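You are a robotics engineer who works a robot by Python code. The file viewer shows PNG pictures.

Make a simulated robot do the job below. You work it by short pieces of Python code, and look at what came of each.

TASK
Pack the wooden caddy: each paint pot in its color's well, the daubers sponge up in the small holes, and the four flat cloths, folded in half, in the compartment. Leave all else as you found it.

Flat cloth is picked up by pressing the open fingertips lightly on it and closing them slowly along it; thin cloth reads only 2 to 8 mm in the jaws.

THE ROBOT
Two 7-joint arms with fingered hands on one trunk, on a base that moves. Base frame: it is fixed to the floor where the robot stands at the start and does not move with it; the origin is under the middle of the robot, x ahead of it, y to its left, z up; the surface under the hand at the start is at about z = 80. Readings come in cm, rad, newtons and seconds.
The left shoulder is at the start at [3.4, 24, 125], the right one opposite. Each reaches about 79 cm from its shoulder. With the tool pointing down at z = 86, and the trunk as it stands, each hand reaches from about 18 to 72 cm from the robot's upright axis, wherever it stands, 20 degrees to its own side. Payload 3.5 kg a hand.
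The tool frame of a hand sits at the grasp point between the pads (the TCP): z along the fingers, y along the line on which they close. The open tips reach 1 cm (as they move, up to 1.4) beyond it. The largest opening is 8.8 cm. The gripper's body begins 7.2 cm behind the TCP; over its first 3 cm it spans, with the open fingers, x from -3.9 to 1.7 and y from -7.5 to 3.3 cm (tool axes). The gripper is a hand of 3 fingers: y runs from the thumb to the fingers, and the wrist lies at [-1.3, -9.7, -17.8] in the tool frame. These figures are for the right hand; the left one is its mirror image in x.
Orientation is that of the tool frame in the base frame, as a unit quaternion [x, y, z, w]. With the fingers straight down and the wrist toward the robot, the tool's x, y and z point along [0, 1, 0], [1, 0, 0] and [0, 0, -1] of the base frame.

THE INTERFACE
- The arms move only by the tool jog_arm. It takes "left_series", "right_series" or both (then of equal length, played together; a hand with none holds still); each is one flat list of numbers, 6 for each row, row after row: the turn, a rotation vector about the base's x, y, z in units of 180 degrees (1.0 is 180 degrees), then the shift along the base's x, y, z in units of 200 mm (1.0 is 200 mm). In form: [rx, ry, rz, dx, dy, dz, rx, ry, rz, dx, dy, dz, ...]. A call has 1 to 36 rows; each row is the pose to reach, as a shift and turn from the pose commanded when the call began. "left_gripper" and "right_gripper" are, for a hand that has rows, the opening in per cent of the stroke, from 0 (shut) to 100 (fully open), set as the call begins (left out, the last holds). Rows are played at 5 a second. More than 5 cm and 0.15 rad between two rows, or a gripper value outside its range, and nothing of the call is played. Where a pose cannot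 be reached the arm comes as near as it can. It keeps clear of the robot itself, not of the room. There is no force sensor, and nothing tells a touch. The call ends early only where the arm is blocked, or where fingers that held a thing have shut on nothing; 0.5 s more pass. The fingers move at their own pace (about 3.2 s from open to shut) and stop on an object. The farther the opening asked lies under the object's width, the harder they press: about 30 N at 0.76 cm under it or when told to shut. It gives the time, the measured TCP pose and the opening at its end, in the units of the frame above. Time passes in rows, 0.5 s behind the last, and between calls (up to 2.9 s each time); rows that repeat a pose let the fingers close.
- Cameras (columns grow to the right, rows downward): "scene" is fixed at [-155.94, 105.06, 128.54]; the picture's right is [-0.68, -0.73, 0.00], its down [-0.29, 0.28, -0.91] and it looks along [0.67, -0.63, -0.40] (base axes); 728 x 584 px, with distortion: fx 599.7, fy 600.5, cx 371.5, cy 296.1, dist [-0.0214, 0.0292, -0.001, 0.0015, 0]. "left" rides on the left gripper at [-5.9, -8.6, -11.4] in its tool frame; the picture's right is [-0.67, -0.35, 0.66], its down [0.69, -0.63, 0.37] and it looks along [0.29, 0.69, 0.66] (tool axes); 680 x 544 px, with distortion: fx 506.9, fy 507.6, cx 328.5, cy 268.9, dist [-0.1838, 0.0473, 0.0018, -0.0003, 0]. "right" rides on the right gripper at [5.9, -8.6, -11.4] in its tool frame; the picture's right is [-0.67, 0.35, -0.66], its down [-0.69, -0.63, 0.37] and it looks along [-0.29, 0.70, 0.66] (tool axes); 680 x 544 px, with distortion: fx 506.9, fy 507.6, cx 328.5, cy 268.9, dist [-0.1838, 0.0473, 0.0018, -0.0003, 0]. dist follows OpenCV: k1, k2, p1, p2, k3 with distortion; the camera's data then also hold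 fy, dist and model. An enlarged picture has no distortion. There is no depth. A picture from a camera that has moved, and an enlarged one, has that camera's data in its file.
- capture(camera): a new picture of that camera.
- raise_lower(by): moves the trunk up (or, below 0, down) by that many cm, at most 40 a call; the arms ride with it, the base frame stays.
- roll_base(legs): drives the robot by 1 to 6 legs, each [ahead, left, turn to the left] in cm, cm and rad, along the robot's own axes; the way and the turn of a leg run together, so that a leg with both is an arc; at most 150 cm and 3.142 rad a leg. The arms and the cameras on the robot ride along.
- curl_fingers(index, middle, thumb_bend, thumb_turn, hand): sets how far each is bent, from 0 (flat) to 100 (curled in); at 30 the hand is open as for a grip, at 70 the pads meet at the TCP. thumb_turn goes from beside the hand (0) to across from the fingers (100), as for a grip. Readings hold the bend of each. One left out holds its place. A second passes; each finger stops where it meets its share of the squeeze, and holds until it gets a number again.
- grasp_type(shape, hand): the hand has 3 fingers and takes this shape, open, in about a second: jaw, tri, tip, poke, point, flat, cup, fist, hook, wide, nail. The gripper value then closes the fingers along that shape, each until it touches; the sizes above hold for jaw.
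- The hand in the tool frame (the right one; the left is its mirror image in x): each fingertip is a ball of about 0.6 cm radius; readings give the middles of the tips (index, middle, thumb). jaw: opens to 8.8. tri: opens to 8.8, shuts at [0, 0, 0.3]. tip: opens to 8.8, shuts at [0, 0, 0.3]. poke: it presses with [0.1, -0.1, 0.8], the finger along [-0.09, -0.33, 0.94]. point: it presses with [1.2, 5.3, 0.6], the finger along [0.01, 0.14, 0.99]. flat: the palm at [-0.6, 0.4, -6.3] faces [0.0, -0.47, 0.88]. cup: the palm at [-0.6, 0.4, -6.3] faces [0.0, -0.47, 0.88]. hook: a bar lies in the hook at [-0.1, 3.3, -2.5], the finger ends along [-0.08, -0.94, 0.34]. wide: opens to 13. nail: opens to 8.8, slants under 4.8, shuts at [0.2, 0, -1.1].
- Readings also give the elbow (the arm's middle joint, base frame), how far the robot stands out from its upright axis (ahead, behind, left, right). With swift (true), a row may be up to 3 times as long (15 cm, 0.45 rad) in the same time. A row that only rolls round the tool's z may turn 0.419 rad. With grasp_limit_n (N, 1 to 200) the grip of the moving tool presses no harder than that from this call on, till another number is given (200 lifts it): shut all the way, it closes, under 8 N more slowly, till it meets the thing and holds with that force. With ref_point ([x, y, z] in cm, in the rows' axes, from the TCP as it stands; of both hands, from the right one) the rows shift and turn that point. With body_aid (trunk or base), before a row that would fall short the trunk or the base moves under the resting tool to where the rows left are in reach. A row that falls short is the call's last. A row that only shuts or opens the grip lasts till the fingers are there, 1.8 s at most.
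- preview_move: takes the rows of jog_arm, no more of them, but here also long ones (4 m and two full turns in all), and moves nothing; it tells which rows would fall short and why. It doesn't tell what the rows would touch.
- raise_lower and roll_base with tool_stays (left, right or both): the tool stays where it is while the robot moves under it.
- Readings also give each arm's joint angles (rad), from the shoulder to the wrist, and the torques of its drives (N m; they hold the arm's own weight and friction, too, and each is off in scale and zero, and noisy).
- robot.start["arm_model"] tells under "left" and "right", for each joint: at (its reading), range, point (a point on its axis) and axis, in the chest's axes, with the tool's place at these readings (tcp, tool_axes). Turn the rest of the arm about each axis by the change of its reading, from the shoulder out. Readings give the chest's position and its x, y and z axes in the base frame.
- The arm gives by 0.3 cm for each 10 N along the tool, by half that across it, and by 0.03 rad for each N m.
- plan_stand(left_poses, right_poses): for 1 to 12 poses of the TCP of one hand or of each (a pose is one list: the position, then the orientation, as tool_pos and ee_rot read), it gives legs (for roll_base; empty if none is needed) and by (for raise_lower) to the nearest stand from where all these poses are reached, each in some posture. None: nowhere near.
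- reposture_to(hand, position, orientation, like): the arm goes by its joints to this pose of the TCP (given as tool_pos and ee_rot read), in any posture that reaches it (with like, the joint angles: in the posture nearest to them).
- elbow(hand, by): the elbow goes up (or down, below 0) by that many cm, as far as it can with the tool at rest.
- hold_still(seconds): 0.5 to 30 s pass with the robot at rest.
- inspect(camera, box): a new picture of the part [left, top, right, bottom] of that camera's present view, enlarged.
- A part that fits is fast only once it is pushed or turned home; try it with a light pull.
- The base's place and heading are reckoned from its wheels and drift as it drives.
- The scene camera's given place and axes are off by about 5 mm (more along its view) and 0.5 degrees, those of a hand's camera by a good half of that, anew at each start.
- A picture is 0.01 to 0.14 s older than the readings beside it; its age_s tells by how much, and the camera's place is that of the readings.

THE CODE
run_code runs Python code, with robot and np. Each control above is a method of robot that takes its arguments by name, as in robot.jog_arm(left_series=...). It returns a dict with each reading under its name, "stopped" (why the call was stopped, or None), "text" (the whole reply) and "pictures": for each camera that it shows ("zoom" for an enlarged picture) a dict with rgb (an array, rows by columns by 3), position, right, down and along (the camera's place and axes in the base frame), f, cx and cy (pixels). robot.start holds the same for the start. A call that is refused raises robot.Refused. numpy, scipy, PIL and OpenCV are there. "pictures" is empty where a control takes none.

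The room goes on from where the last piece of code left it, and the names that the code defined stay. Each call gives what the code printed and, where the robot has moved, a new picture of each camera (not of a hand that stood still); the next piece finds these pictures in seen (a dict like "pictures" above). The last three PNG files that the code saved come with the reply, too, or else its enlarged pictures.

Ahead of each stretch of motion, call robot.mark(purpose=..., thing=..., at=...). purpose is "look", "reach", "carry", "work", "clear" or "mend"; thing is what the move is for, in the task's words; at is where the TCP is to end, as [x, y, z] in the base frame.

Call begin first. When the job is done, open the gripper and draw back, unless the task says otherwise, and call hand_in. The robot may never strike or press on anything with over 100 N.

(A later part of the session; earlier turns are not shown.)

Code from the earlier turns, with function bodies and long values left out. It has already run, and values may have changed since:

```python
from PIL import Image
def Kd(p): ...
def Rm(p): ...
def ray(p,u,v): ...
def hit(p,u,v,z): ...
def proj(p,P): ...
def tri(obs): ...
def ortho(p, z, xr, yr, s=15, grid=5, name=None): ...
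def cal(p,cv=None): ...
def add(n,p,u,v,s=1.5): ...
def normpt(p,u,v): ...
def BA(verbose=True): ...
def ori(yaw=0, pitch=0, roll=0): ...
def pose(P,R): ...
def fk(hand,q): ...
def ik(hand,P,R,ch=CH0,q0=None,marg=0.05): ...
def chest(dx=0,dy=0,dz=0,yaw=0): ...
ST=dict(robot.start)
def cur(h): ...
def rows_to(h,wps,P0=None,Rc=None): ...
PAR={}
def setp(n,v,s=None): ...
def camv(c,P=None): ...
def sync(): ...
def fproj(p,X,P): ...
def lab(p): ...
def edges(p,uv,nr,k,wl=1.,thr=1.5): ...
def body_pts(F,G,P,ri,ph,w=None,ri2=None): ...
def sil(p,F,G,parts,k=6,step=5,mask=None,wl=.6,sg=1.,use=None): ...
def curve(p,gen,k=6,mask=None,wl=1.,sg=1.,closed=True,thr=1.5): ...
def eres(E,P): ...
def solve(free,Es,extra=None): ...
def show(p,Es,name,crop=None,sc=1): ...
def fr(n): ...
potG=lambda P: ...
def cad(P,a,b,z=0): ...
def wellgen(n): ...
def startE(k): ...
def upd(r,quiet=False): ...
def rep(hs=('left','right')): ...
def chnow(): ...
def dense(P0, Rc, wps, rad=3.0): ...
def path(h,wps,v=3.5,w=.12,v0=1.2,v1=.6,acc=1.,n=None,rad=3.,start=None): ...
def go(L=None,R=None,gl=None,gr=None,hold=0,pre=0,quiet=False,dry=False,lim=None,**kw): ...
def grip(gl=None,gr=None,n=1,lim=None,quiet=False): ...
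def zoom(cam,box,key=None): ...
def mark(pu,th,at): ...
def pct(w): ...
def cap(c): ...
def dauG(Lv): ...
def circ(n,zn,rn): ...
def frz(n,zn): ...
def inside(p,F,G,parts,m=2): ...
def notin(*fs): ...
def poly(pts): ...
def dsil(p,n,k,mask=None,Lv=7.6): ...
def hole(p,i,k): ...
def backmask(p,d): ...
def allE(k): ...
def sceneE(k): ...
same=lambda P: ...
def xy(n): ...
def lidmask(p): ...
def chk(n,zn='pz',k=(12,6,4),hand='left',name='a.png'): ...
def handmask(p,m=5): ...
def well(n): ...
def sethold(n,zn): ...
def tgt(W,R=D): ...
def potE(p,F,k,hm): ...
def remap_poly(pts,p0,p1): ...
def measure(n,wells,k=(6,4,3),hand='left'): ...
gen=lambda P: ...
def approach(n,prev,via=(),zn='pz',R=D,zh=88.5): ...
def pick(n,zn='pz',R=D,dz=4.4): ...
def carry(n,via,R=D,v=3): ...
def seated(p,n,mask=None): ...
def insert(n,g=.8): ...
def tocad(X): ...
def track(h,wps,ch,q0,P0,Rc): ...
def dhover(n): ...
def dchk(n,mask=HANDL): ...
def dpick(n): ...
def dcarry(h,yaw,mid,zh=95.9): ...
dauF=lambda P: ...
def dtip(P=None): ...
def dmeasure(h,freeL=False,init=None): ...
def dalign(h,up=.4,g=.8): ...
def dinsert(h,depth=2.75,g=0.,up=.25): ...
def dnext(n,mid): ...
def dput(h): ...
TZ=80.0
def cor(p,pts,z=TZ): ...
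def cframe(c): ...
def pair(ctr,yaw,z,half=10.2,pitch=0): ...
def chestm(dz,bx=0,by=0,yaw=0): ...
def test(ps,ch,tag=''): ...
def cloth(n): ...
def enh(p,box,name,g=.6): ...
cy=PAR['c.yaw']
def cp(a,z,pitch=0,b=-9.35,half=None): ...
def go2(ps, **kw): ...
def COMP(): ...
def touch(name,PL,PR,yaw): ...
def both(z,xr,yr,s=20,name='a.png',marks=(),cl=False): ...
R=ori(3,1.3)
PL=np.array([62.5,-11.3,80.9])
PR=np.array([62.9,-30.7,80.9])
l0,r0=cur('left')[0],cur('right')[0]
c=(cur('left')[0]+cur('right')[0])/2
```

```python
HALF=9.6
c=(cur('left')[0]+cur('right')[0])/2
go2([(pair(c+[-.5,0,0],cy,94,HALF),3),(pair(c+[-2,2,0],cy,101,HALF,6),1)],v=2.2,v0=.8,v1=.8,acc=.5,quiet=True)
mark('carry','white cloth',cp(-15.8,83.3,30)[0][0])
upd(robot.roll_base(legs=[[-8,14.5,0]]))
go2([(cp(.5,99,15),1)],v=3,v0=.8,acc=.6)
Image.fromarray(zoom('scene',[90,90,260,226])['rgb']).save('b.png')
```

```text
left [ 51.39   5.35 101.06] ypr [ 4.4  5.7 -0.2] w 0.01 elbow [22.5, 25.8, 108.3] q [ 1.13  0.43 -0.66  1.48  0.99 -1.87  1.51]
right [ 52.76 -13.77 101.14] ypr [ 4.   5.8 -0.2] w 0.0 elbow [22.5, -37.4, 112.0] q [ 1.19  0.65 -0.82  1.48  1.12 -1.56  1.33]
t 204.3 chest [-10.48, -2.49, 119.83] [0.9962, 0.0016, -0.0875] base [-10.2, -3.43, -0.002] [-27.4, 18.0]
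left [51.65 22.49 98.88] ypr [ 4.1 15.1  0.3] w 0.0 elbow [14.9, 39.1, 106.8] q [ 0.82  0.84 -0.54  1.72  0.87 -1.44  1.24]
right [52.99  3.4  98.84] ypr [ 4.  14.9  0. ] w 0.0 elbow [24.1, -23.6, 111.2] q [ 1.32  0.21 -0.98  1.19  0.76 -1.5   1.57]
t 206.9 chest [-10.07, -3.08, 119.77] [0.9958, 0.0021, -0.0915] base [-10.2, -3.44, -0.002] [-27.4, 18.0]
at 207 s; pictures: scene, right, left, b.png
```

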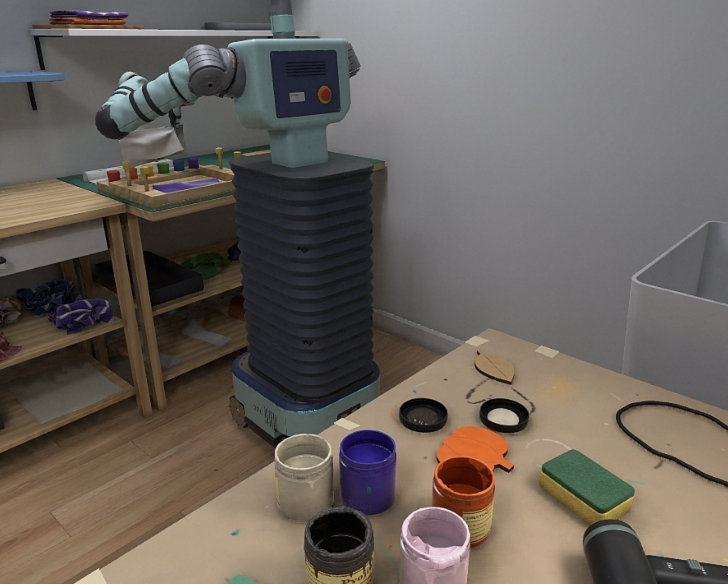

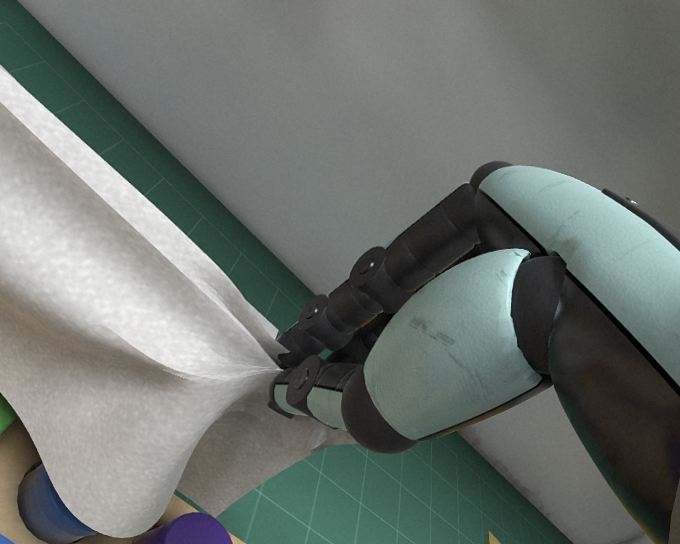

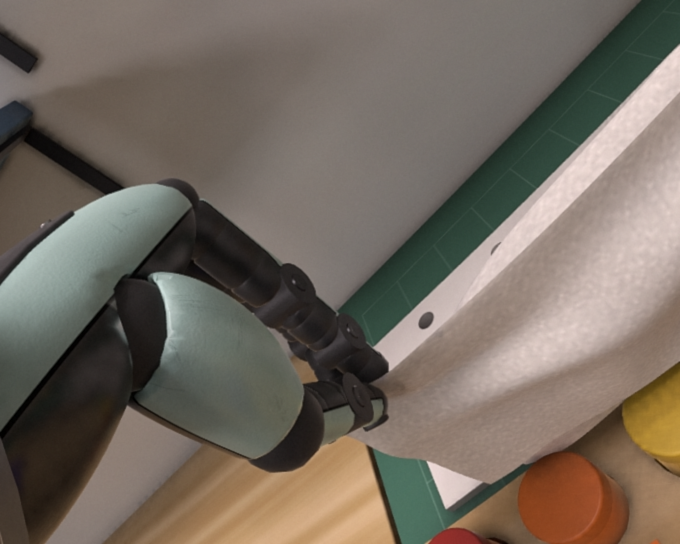

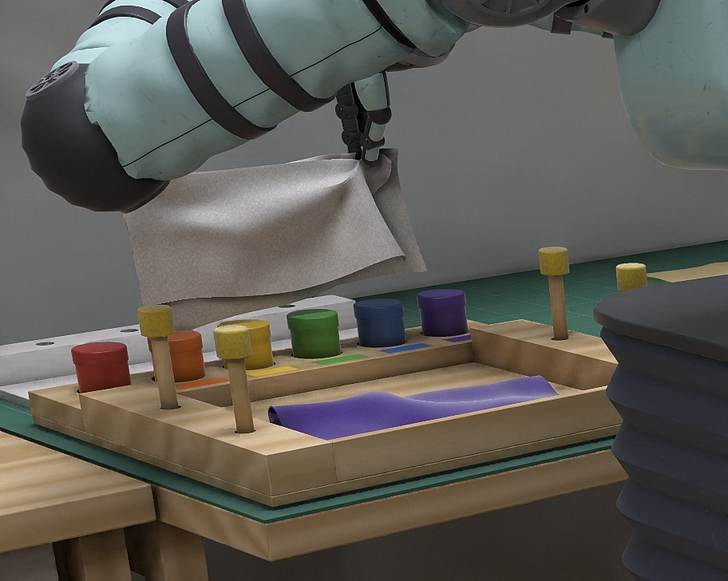

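```python
pl,pr=cap('left'),cap('right')
E=seated(pl,'orange')
def cp2(aL,aR,z,pitch=0,b=-9.35,half=None,zR=None):
    h=half or HALF;h=np.sqrt(h*h-((aL-aR)/2)**2);R=ori(np.degrees(PAR['c.yaw']),pitch)
    return (np.array([*cad(PAR,aL,b+h)[:2],z]),R),(np.array([*cad(PAR,aR,b-h)[:2],zR or z]),R)
way=[(cp2(-2,-1,95.5,20,zR=94),2),(cp2(-8,-6.3,90,25,zR=89),3),(cp2(-13,-11,85.8,28),3)]
go2(way+[(cp2(-18.2,-16.1,83.4,30),1)],dry=True)
mark('work','white cloth',cp2(-18.2,-16.1,83.4,30)[0][0])
go2(way,v=1.3,v0=.7,v1=.6,acc=.4)
Image.fromarray(zoom('scene',[90,110,260,246])['rgb']).save('b.png')
```

```text
orange rel. well [ 0.01 -0.   -2.01] 32
9 rows; every row is in reach
left fingertips at the last pose, as now bent (base frame): [[32.4, 20.8, 83.1], [32.9, 21.9, 83.5], [31.7, 21.4, 82.8]]
right fingertips at the last pose, as now bent (base frame): [[36.4, 3.0, 83.1], [36.3, 1.4, 83.0], [35.3, 2.3, 82.6]]
left [37.91 21.74 85.88] ypr [ 4.  27.7  0.2] w 0.0 elbow [-0.2, 41.3, 98.2] q [ 0.21  0.81 -0.6   2.07  0.04 -1.16  1.5 ]
right [41.34  2.88 85.79] ypr [ 4.3 28.3  0.3] w 0.0 elbow [17.6, -27.6, 99.9] q [ 0.91  0.23 -1.25  1.54  0.17 -1.6   1.98]
t 211.6 chest [-10.24, -3.14, 119.84] [0.996, 0.0021, -0.0896] base [-10.2, -3.44, -0.002] [-27.4, 18.0]
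at 212 s; pictures: scene, right, left, b.png
```

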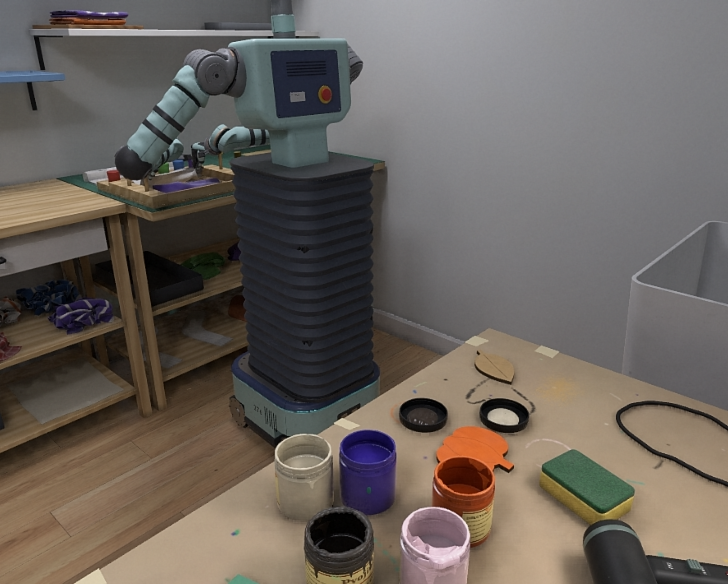

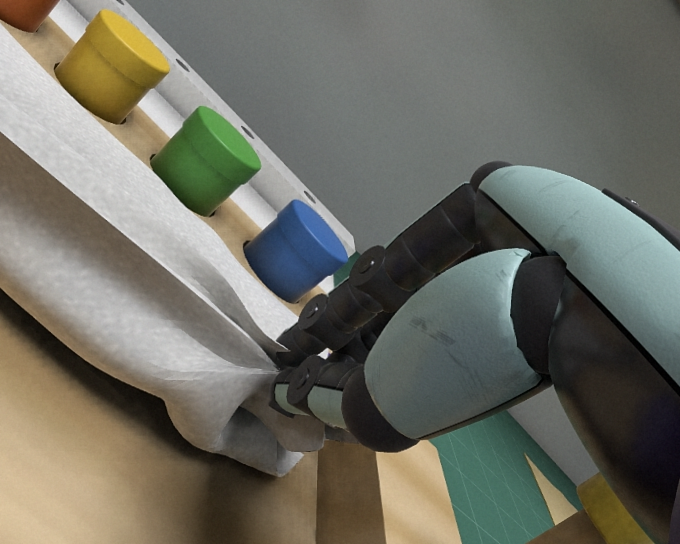

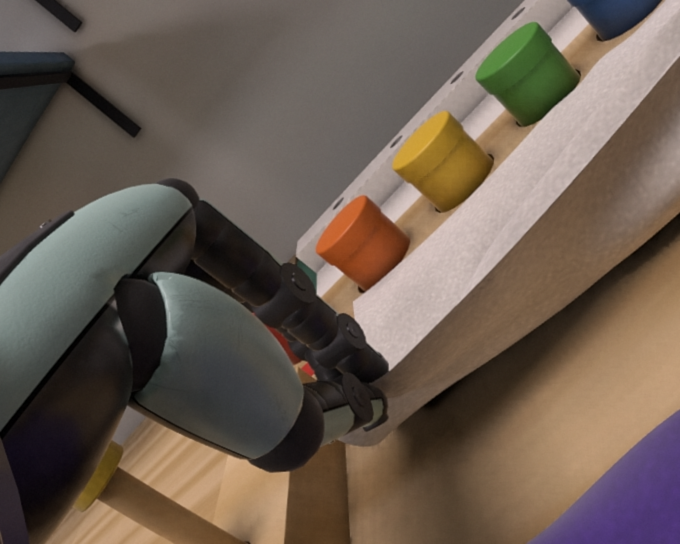

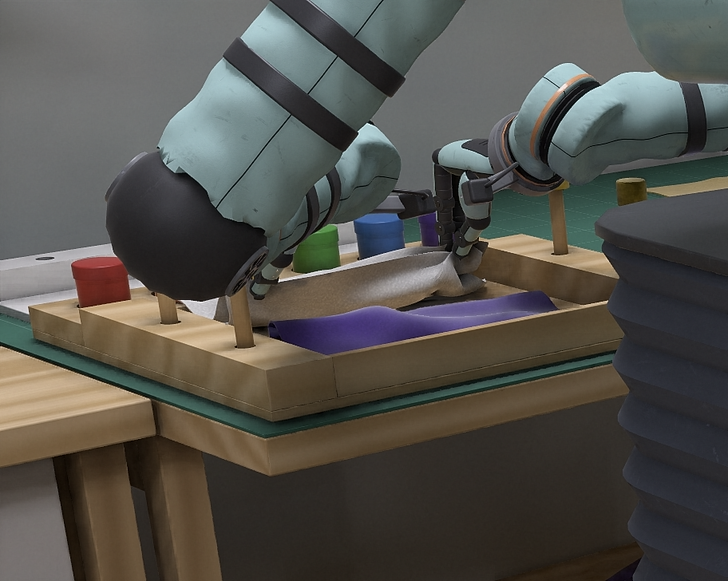

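```python
go2([(cp2(-16,-14.2,85.2,28),2),(cp2(-18.5,-16.9,83.6,28),1)],v=1.1,v0=.6,v1=.5,acc=.4)
Image.fromarray(zoom('scene',[110,130,260,230])['rgb']).save('b.png')
pl,pr=cap('left'),cap('right');both(81.4,(25,55),(-6,30),s=20,marks=[COMP(),cur('left')[0],cur('right')[0]],cl=True)
```

```text
left [32.43 21.42 83.6 ] ypr [ 4.4 28.  -0.4] w 0.0 elbow [-5.1, 41.5, 97.7] q [ 0.04  0.82 -0.62  2.15 -0.14 -1.14  1.58]
right [35.46  2.47 83.65] ypr [ 4.4 27.8 -0.1] w 0.0 elbow [14.7, -28.5, 97.2] q [ 0.78  0.23 -1.31  1.67  0.12 -1.73  2.04]
t 213.5 chest [-10.31, -3.14, 119.89] [0.9961, 0.0021, -0.0887] base [-10.2, -3.44, -0.002] [-27.4, 18.0]
at 213 s; pictures: scene, right, left, b.png, a.png
```

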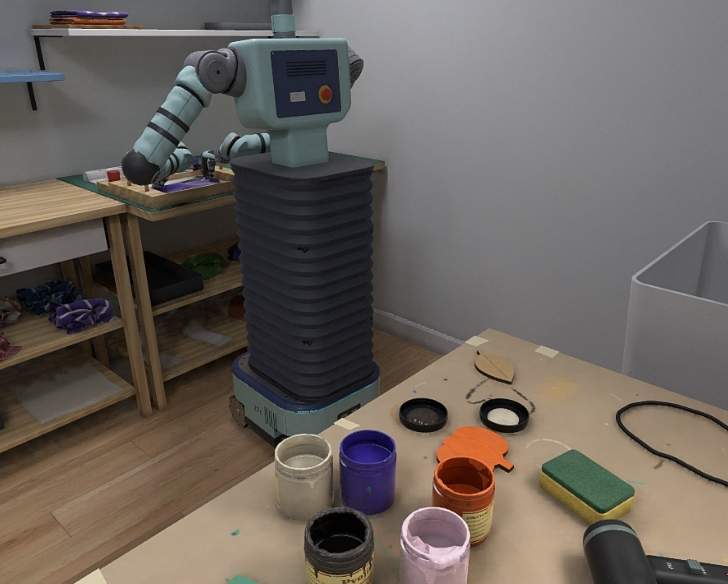

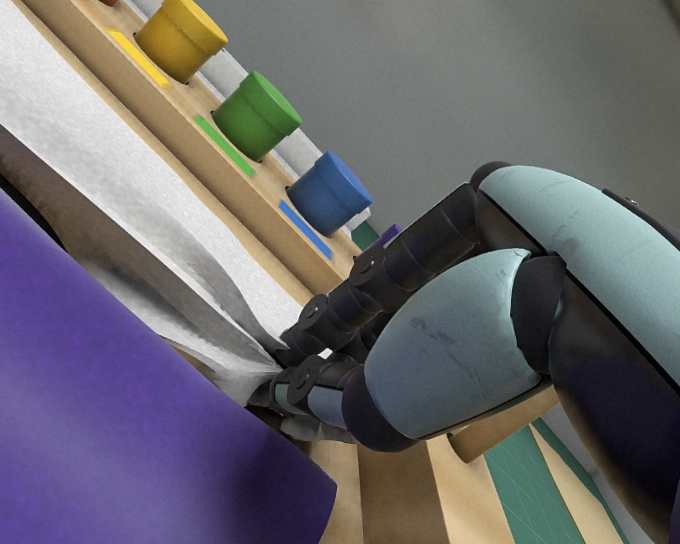

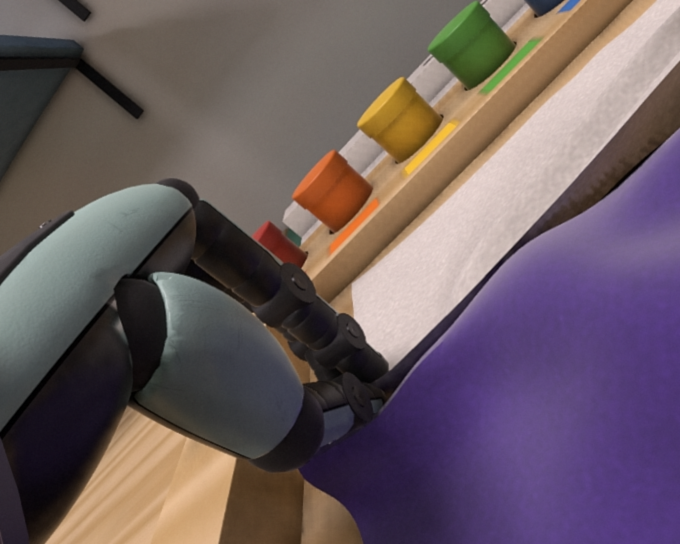

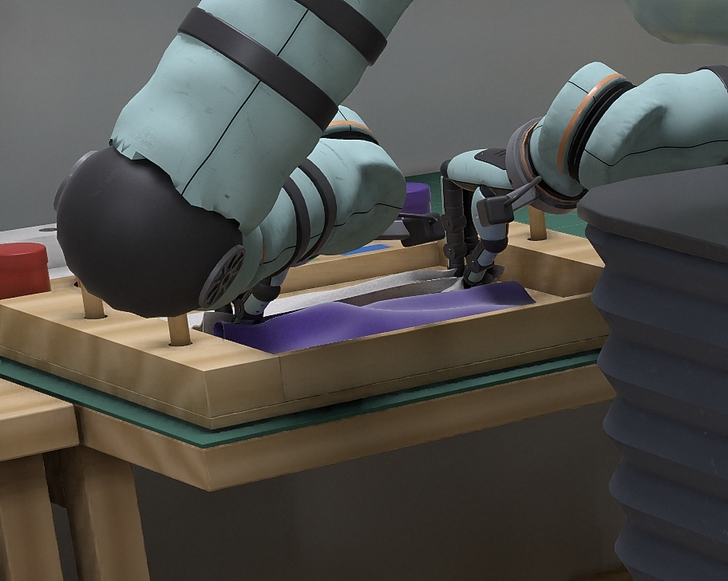

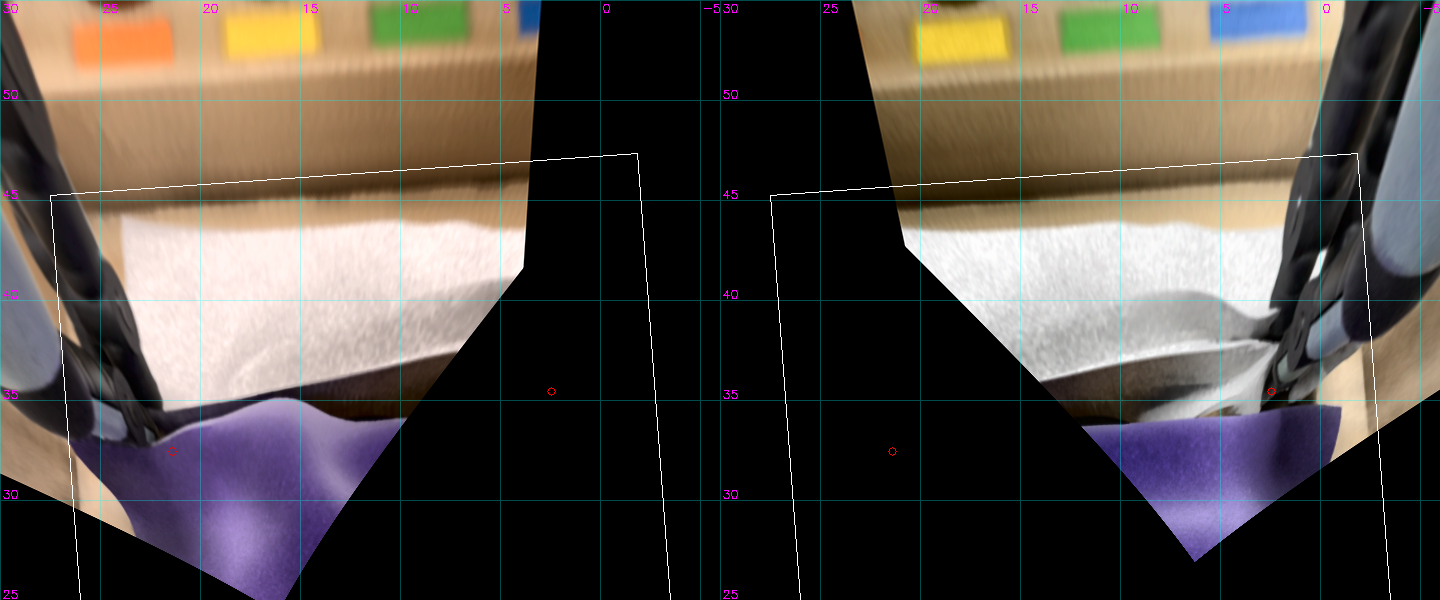

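```python
mark('clear','white cloth',cp(-19,97,0)[0][0])
go2([(cp2(-18.3,-17.0,84.3,26),1)],gl=pct(2.8),gr=pct(2.8),n=5,quiet=True)
Image.fromarray(np.hstack([cap('left')['rgb'],cap('right')['rgb']])).save('b.png')
go2([(cp2(-19.5,-18.8,86.3,20),1.5),(cp(-19,90,10),2),(cp(-17,97,-8),1)],v=2,v0=.7,acc=.5)
Image.fromarray(zoom('scene',[110,130,260,230])['rgb']).save('c.png')
pl,pr=cap('left'),cap('right');both(81.3,(20,52),(-6,30),s=20,marks=[COMP()],cl=True)
```

```text
left [34.02 21.68 96.94] ypr [ 4.5 -8.3 -0.2] w 2.78 elbow [9.5, 42.6, 105.3] q [ 0.6   0.94 -0.38  2.18  1.51 -2.12  1.66]
right [35.37  2.49 96.96] ypr [ 4.5 -8.2  0.2] w 2.9 elbow [19.5, -23.3, 102.6] q [ 1.    0.09 -0.73  1.7   1.28 -2.44  1.95]
t 217.8 chest [-10.17, -3.11, 119.85] [0.9959, 0.0021, -0.0901] base [-10.2, -3.44, -0.002] [-27.4, 18.0]
at 218 s; pictures: scene, right, left, b.png, c.png, a.png
```

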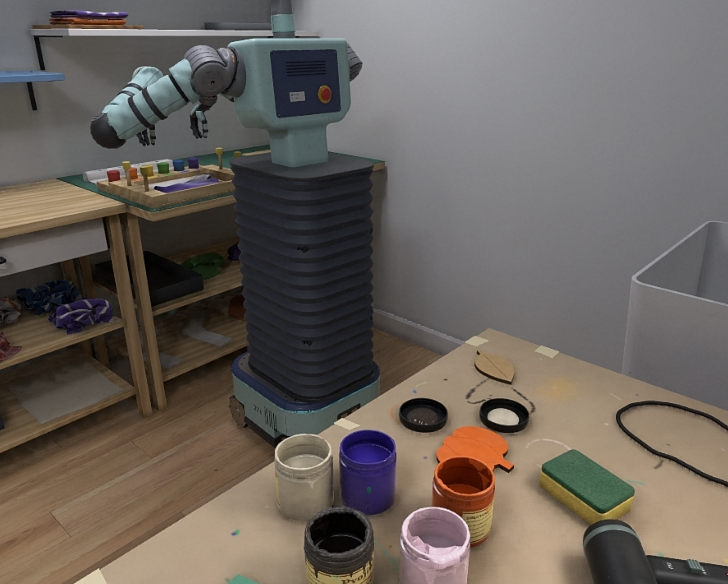

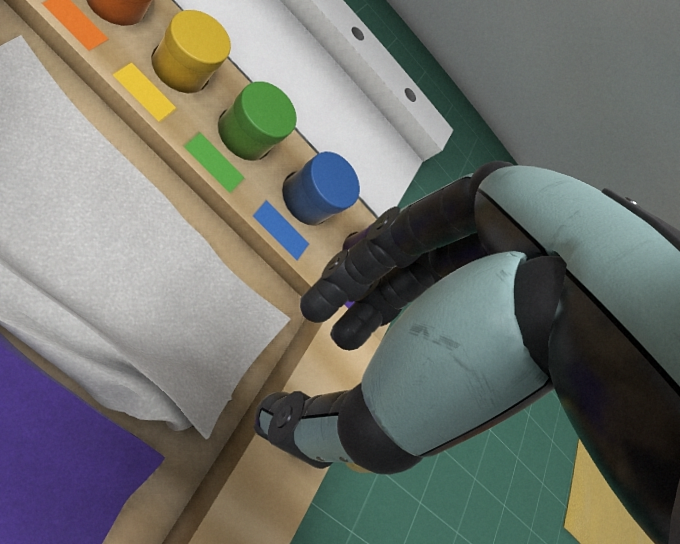

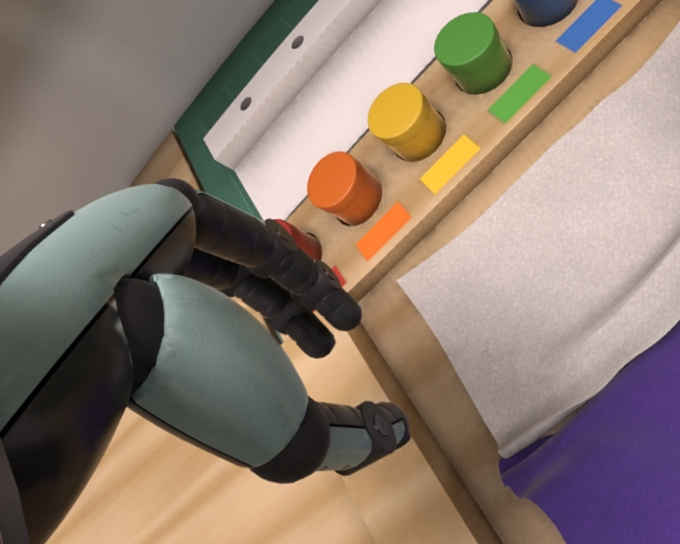

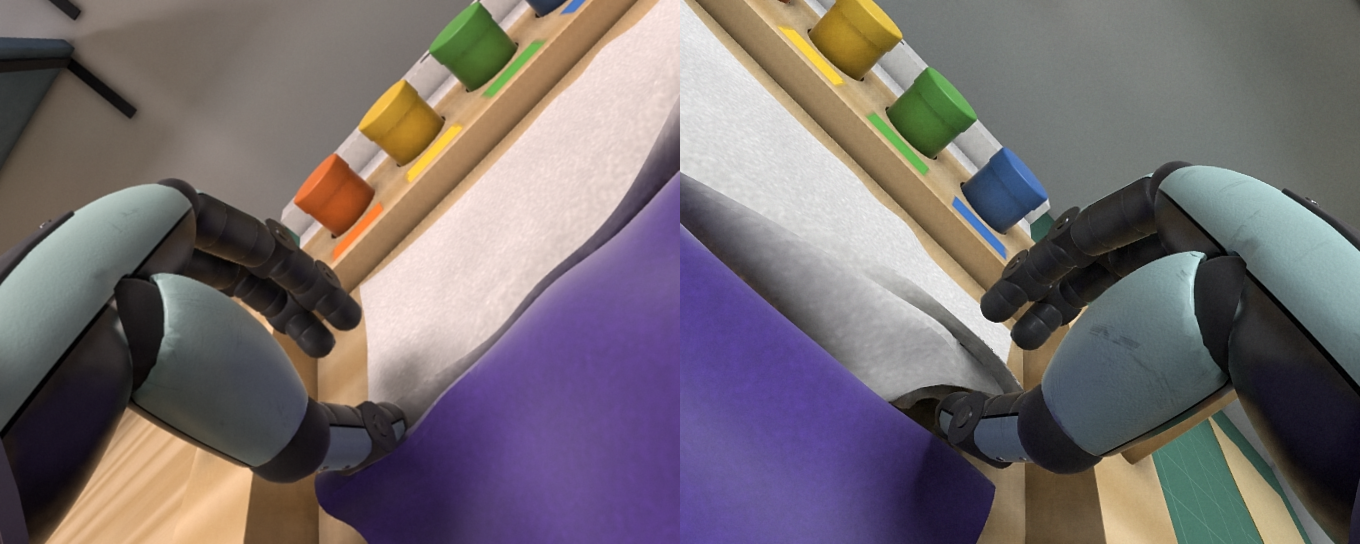

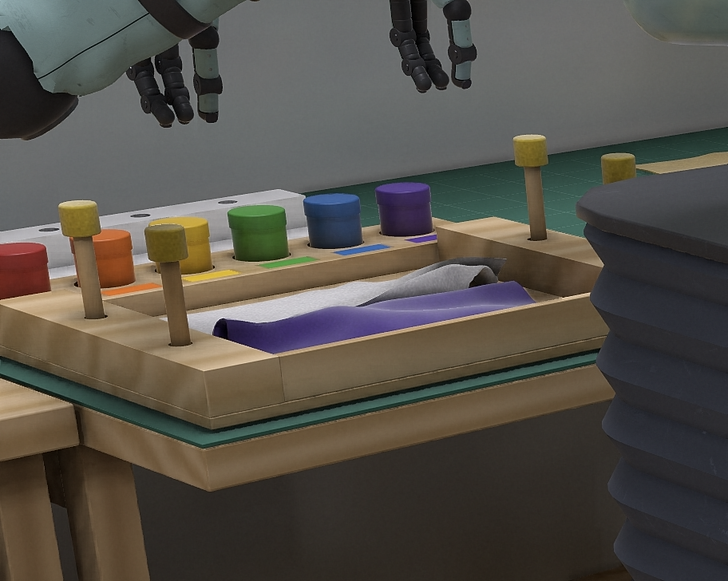

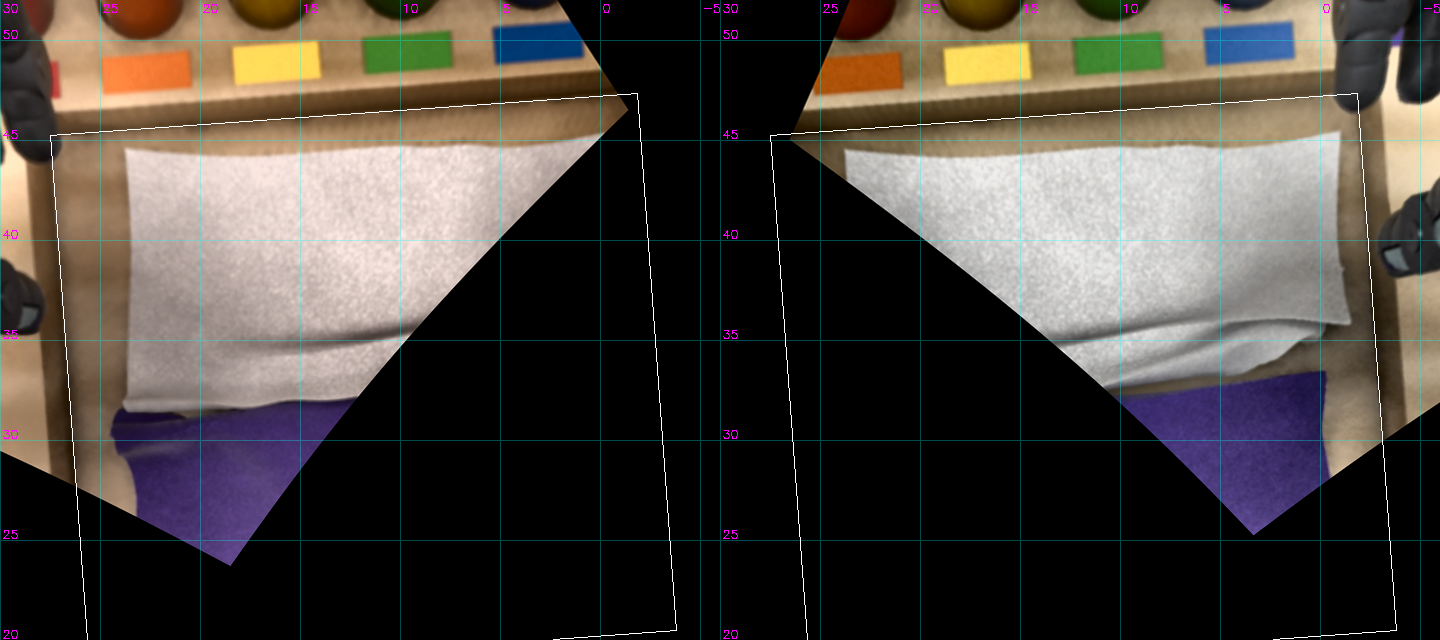

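```python
enh('right',[0,270,300,510],'a.png');enh('left',[420,330,680,538],'b.png')
z=zoom('scene',[170,170,230,210]);Image.fromarray(z['rgb']).save('c.png')
```

```text
at 218 s; pictures: a.png, b.png, c.png
```

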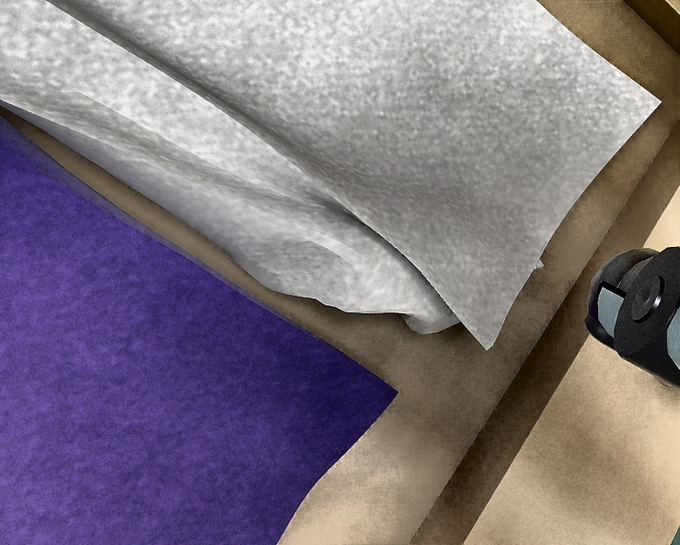

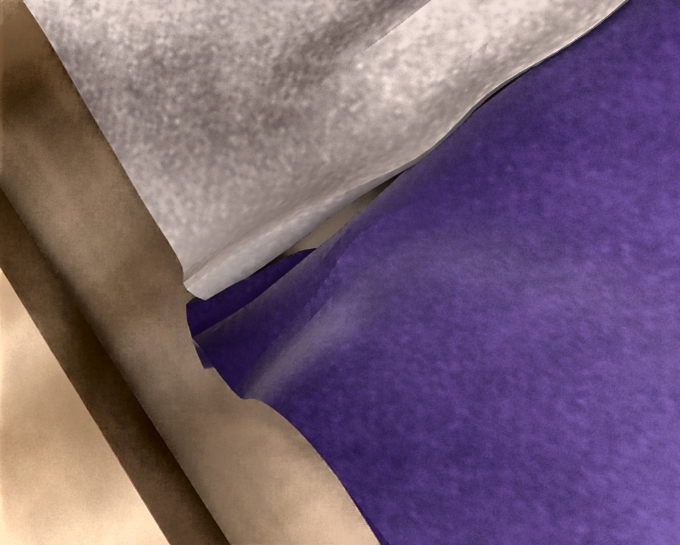

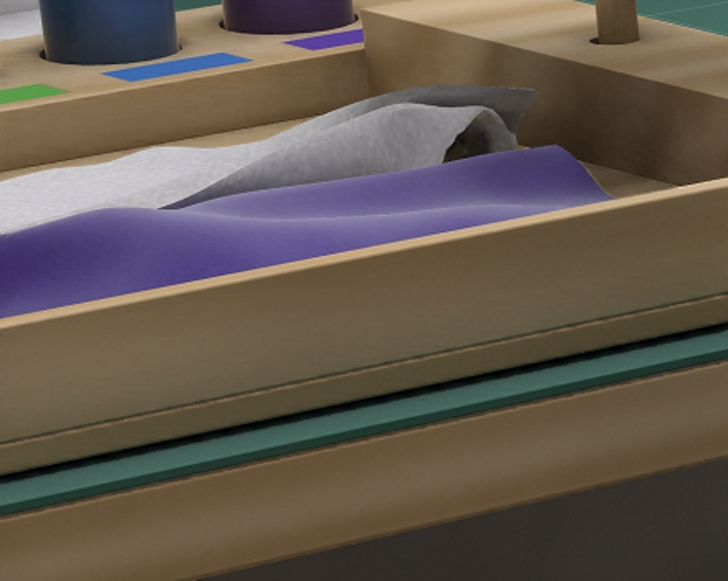

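```python
R=ori(2.5,.3);PL=np.array([39.8,21.0,82.]);PR=np.array([40.5,2.0,82.])
mark('mend','white cloth',PL)
go(L=[(PL+[0,0,3.5],R)],R=[(PR+[0,0,3.5],R)],quiet=True)
for h in('left','right'):
    upd(robot.curl_fingers(index=40,middle=40,thumb_bend=69,hand=h),True);print(ST[h+'_fingertips'],ST[h+'_bend'],cur(h)[0])
pl,pr=cap('left'),cap('right')
def tips(h): P,R=cur(h);return list(P+R.apply(ST[h+'_fingertips']))
both(81.2,(28,50),(-6,30),s=20,marks=[COMP()]+tips('left')+tips('right'),cl=True)
```

```text
[[-0.52, 3.93, 0.39], [0.93, 3.94, 0.44], [-0.09, -0.8, 0.36]] [40.0, 40.0, 69.0, 100.0] [39.77 20.97 85.51]
[[0.57, 3.94, 0.38], [-1.01, 3.86, 0.32], [0.09, -0.8, 0.32]] [40.0, 40.0, 69.0, 100.0] [40.48  1.94 85.55]
at 221 s; pictures: scene, right, left, a.png
```

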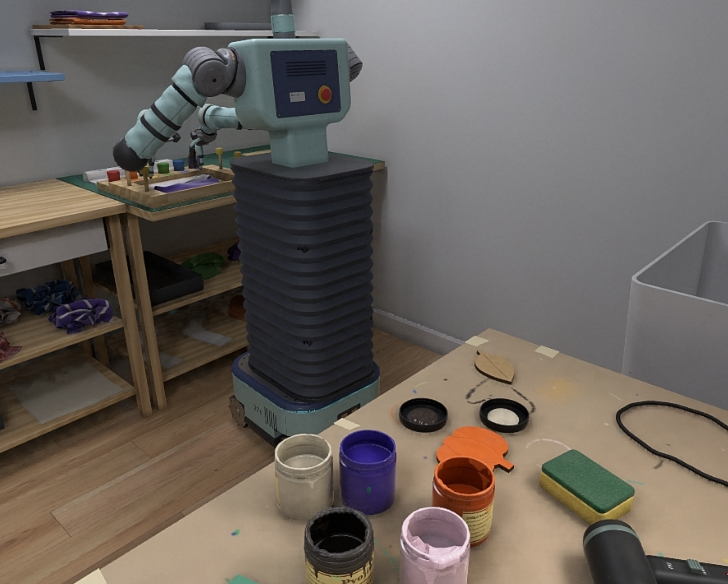

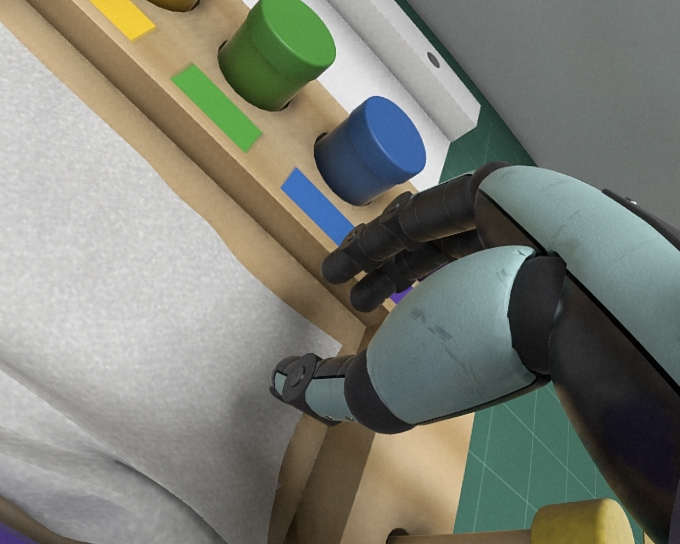

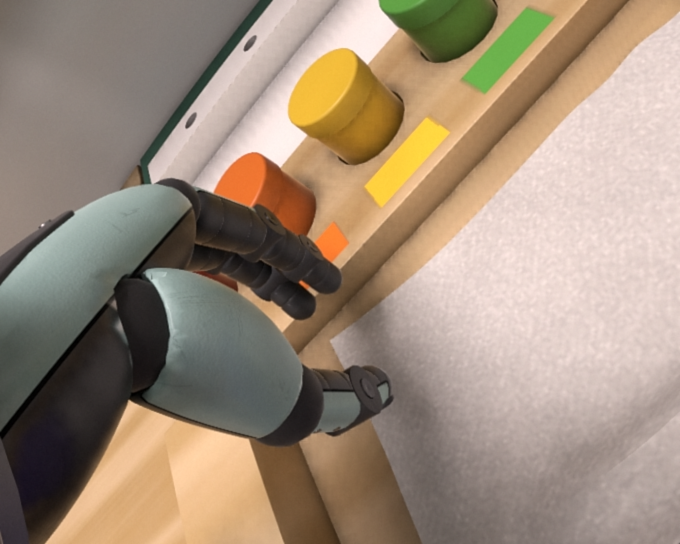

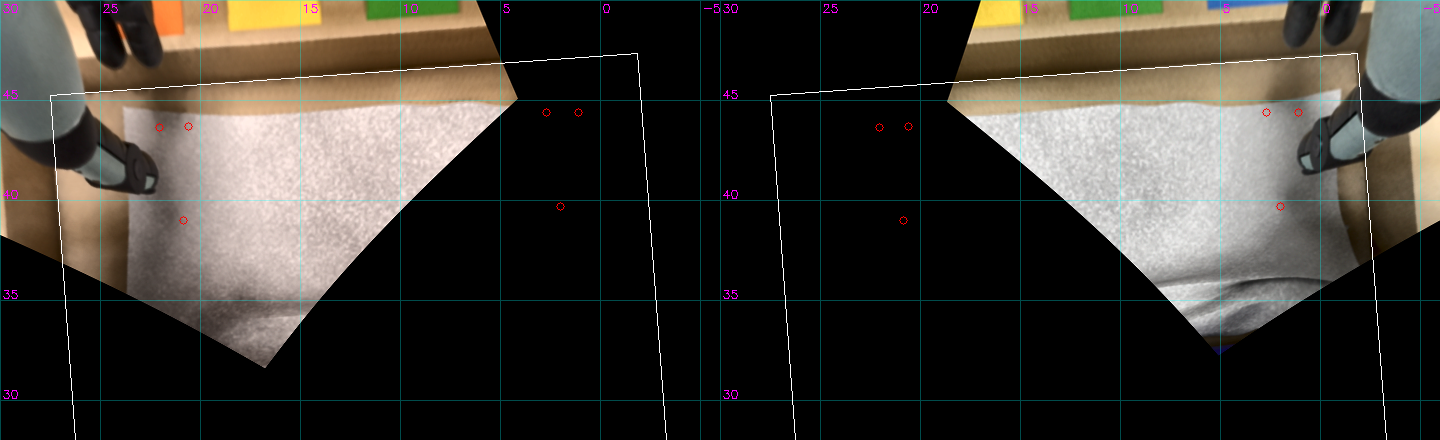

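```python
PL=np.array([39.85,21.0,81.95]);PR=np.array([40.55,2.0,81.95])
go(L=[(PL,R)],R=[(PR,R)],v=1.2,v1=.2,acc=.3)
for h in('left','right'): print(ST[h+'_fingertips'],ST[h+'_bend'])
```

```text
left [39.77 20.91 82.16] ypr [ 2.6  0.3 -0.3] w 3.12 elbow [6.3, 38.1, 98.0] q [ 0.42  0.7  -0.51  1.82  0.76 -1.45  1.19]
right [40.42  2.03 82.13] ypr [2.3 0.5 0.2] w 3.08 elbow [18.8, -26.0, 101.3] q [ 0.96  0.18 -1.08  1.38  0.72 -1.62  1.73]
t 222.5 chest [-10.35, -3.17, 119.85] [0.9961, 0.0022, -0.0885] base [-10.2, -3.44, -0.002] [-27.4, 18.0]
[[-0.52, 3.93, 0.39], [0.93, 3.94, 0.44], [-0.08, -0.71, 0.24]] [40.0, 40.0, 69.0, 100.0]
[[0.57, 3.94, 0.38], [-1.01, 3.86, 0.32], [0.05, -0.72, 0.16]] [40.0, 40.0, 70.0, 100.0]
at 222 s; pictures: scene, right, left
```

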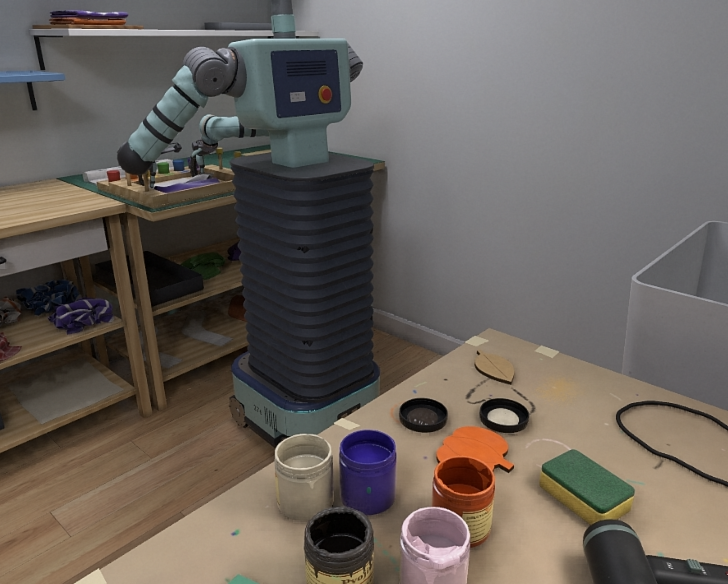

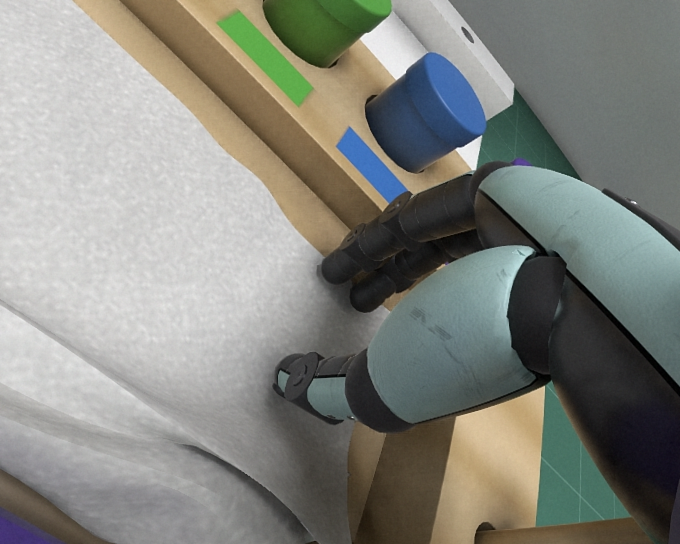

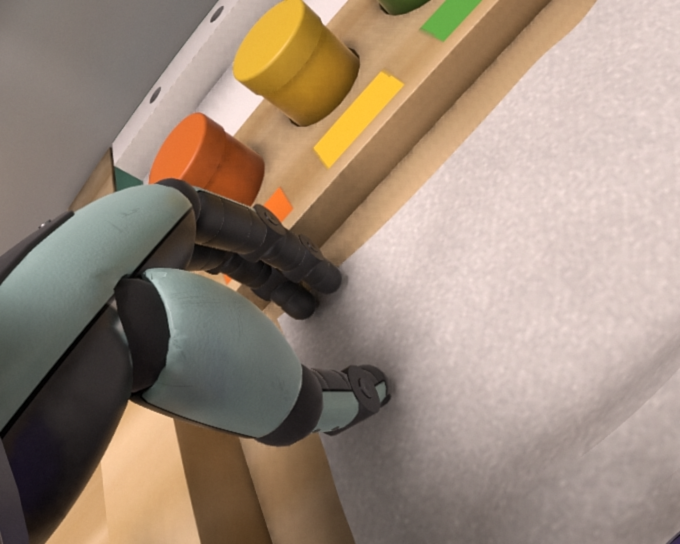

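```python
for h in('left','right'):
    upd(robot.curl_fingers(index=59,middle=59,hand=h),True);print(ST[h+'_fingertips'],ST[h+'_bend'],cur(h)[0])
pl,pr=cap('left'),cap('right');both(81.2,(28,50),(-6,30),s=20,marks=[COMP()]+tips('left')+tips('right'),cl=True)
```

```text
[[-0.5, 1.93, 0.28], [0.84, 1.81, 0.27], [-0.1, -0.8, 0.2]] [59.0, 59.0, 69.0, 100.0] [39.8  20.9  82.15]
[[0.5, 1.81, 0.25], [-1.02, 1.77, 0.23], [0.05, -0.72, 0.16]] [59.0, 59.0, 69.0, 100.0] [40.47  2.04 82.12]
at 224 s; pictures: scene, right, left, a.png
```

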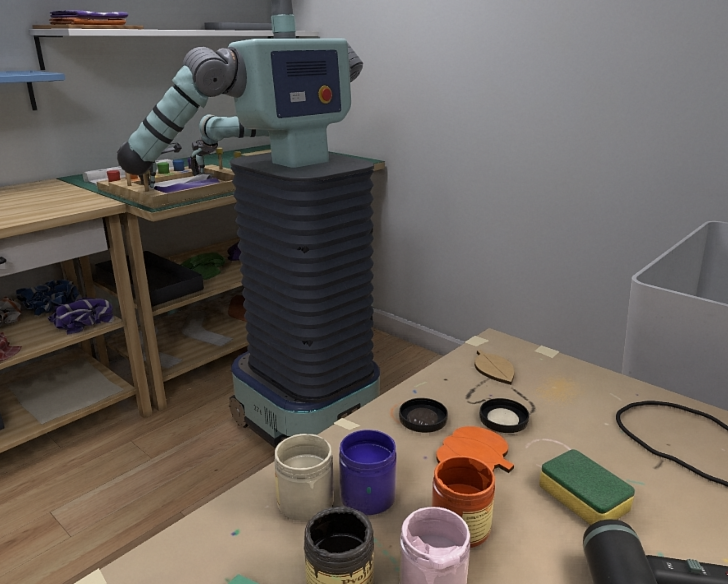

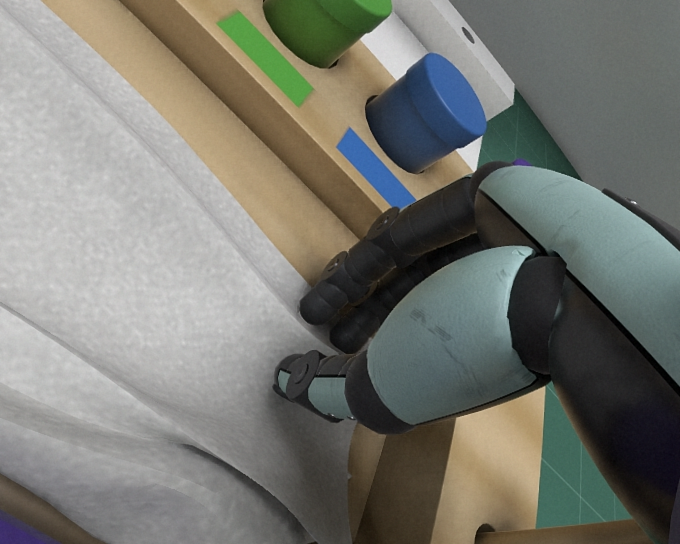

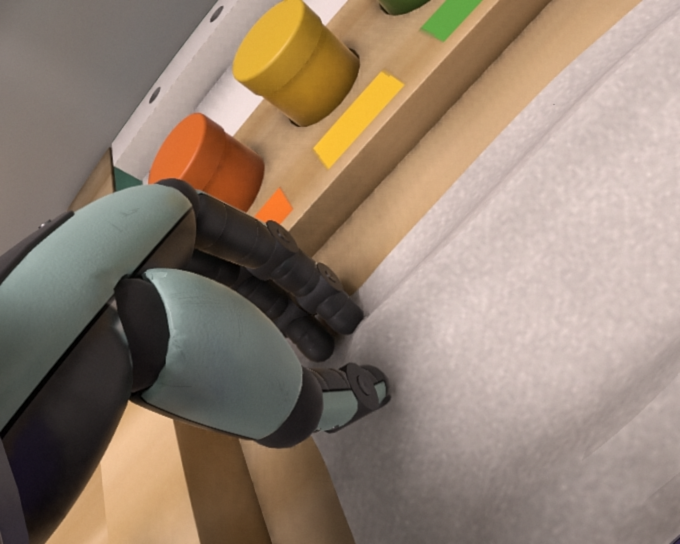

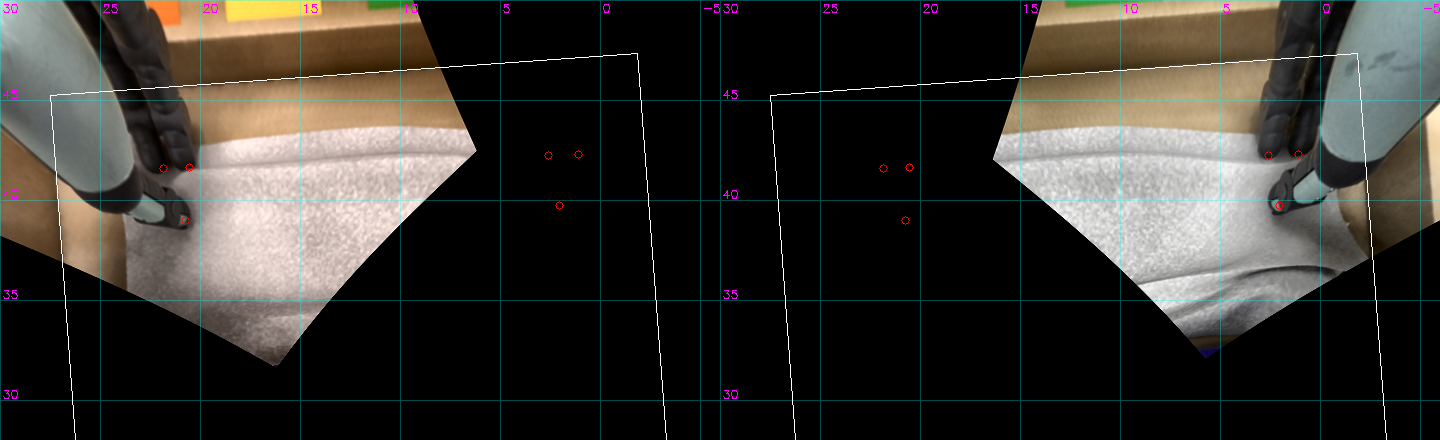

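```python
upd(robot.jog_arm(left_series=[0,0,0,0,0,.12/20]*5,right_series=[0,0,0,0,0,.12/20]*5,left_gripper=0.,right_gripper=0.))
for h in('left','right'): print(ST[h+'_fingertips'],ST[h+'_bend'])
Image.fromarray(np.hstack([cap('left')['rgb'],cap('right')['rgb']])).save('a.png')
HALF=9.45
go2([(cp2(-11.6,-12.2,87,-3),1)],v=1.2,v0=.4,v1=.7,acc=.4)
Image.fromarray(zoom('scene',[110,130,260,230])['rgb']).save('c.png')
```

```text
left [39.86 20.88 82.35] ypr [ 2.8  0.4 -0.4] w 0.0 elbow [6.3, 38.1, 98.1] q [ 0.42  0.7  -0.51  1.82  0.76 -1.45  1.19]
right [40.55  2.01 82.24] ypr [2.3 0.5 0.3] w 0.0 elbow [18.8, -26.0, 101.3] q [ 0.96  0.19 -1.08  1.38  0.72 -1.62  1.73]
t 225.7 chest [-10.3, -3.18, 119.84] [0.996, 0.0021, -0.089] base [-10.2, -3.44, -0.002] [-27.4, 18.0]
[[-0.39, 0.76, 0.36], [0.87, 0.75, 0.38], [0.06, -0.25, 0.35]] [67.0, 67.0, 32.0, 100.0]
[[0.54, 0.83, 0.49], [-0.87, 0.79, 0.41], [0.05, -0.23, 0.25]] [63.0, 67.0, 32.0, 100.0]
left [39.4  21.85 86.8 ] ypr [ 4.  -3.1  0.3] w 0.0 elbow [7.7, 39.0, 99.7] q [ 0.48  0.74 -0.45  1.9   0.97 -1.69  1.27]
right [40.12  3.05 86.82] ypr [ 4.5 -2.8 -0.3] w 0.0 elbow [20.0, -25.3, 103.0] q [ 1.03  0.18 -1.    1.44  0.89 -1.78  1.71]
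t 227.8 chest [-10.19, -3.12, 119.89] [0.996, 0.0021, -0.0896] base [-10.2, -3.44, -0.002] [-27.4, 18.0]
at 228 s; pictures: scene, right, left, a.png, c.png
```

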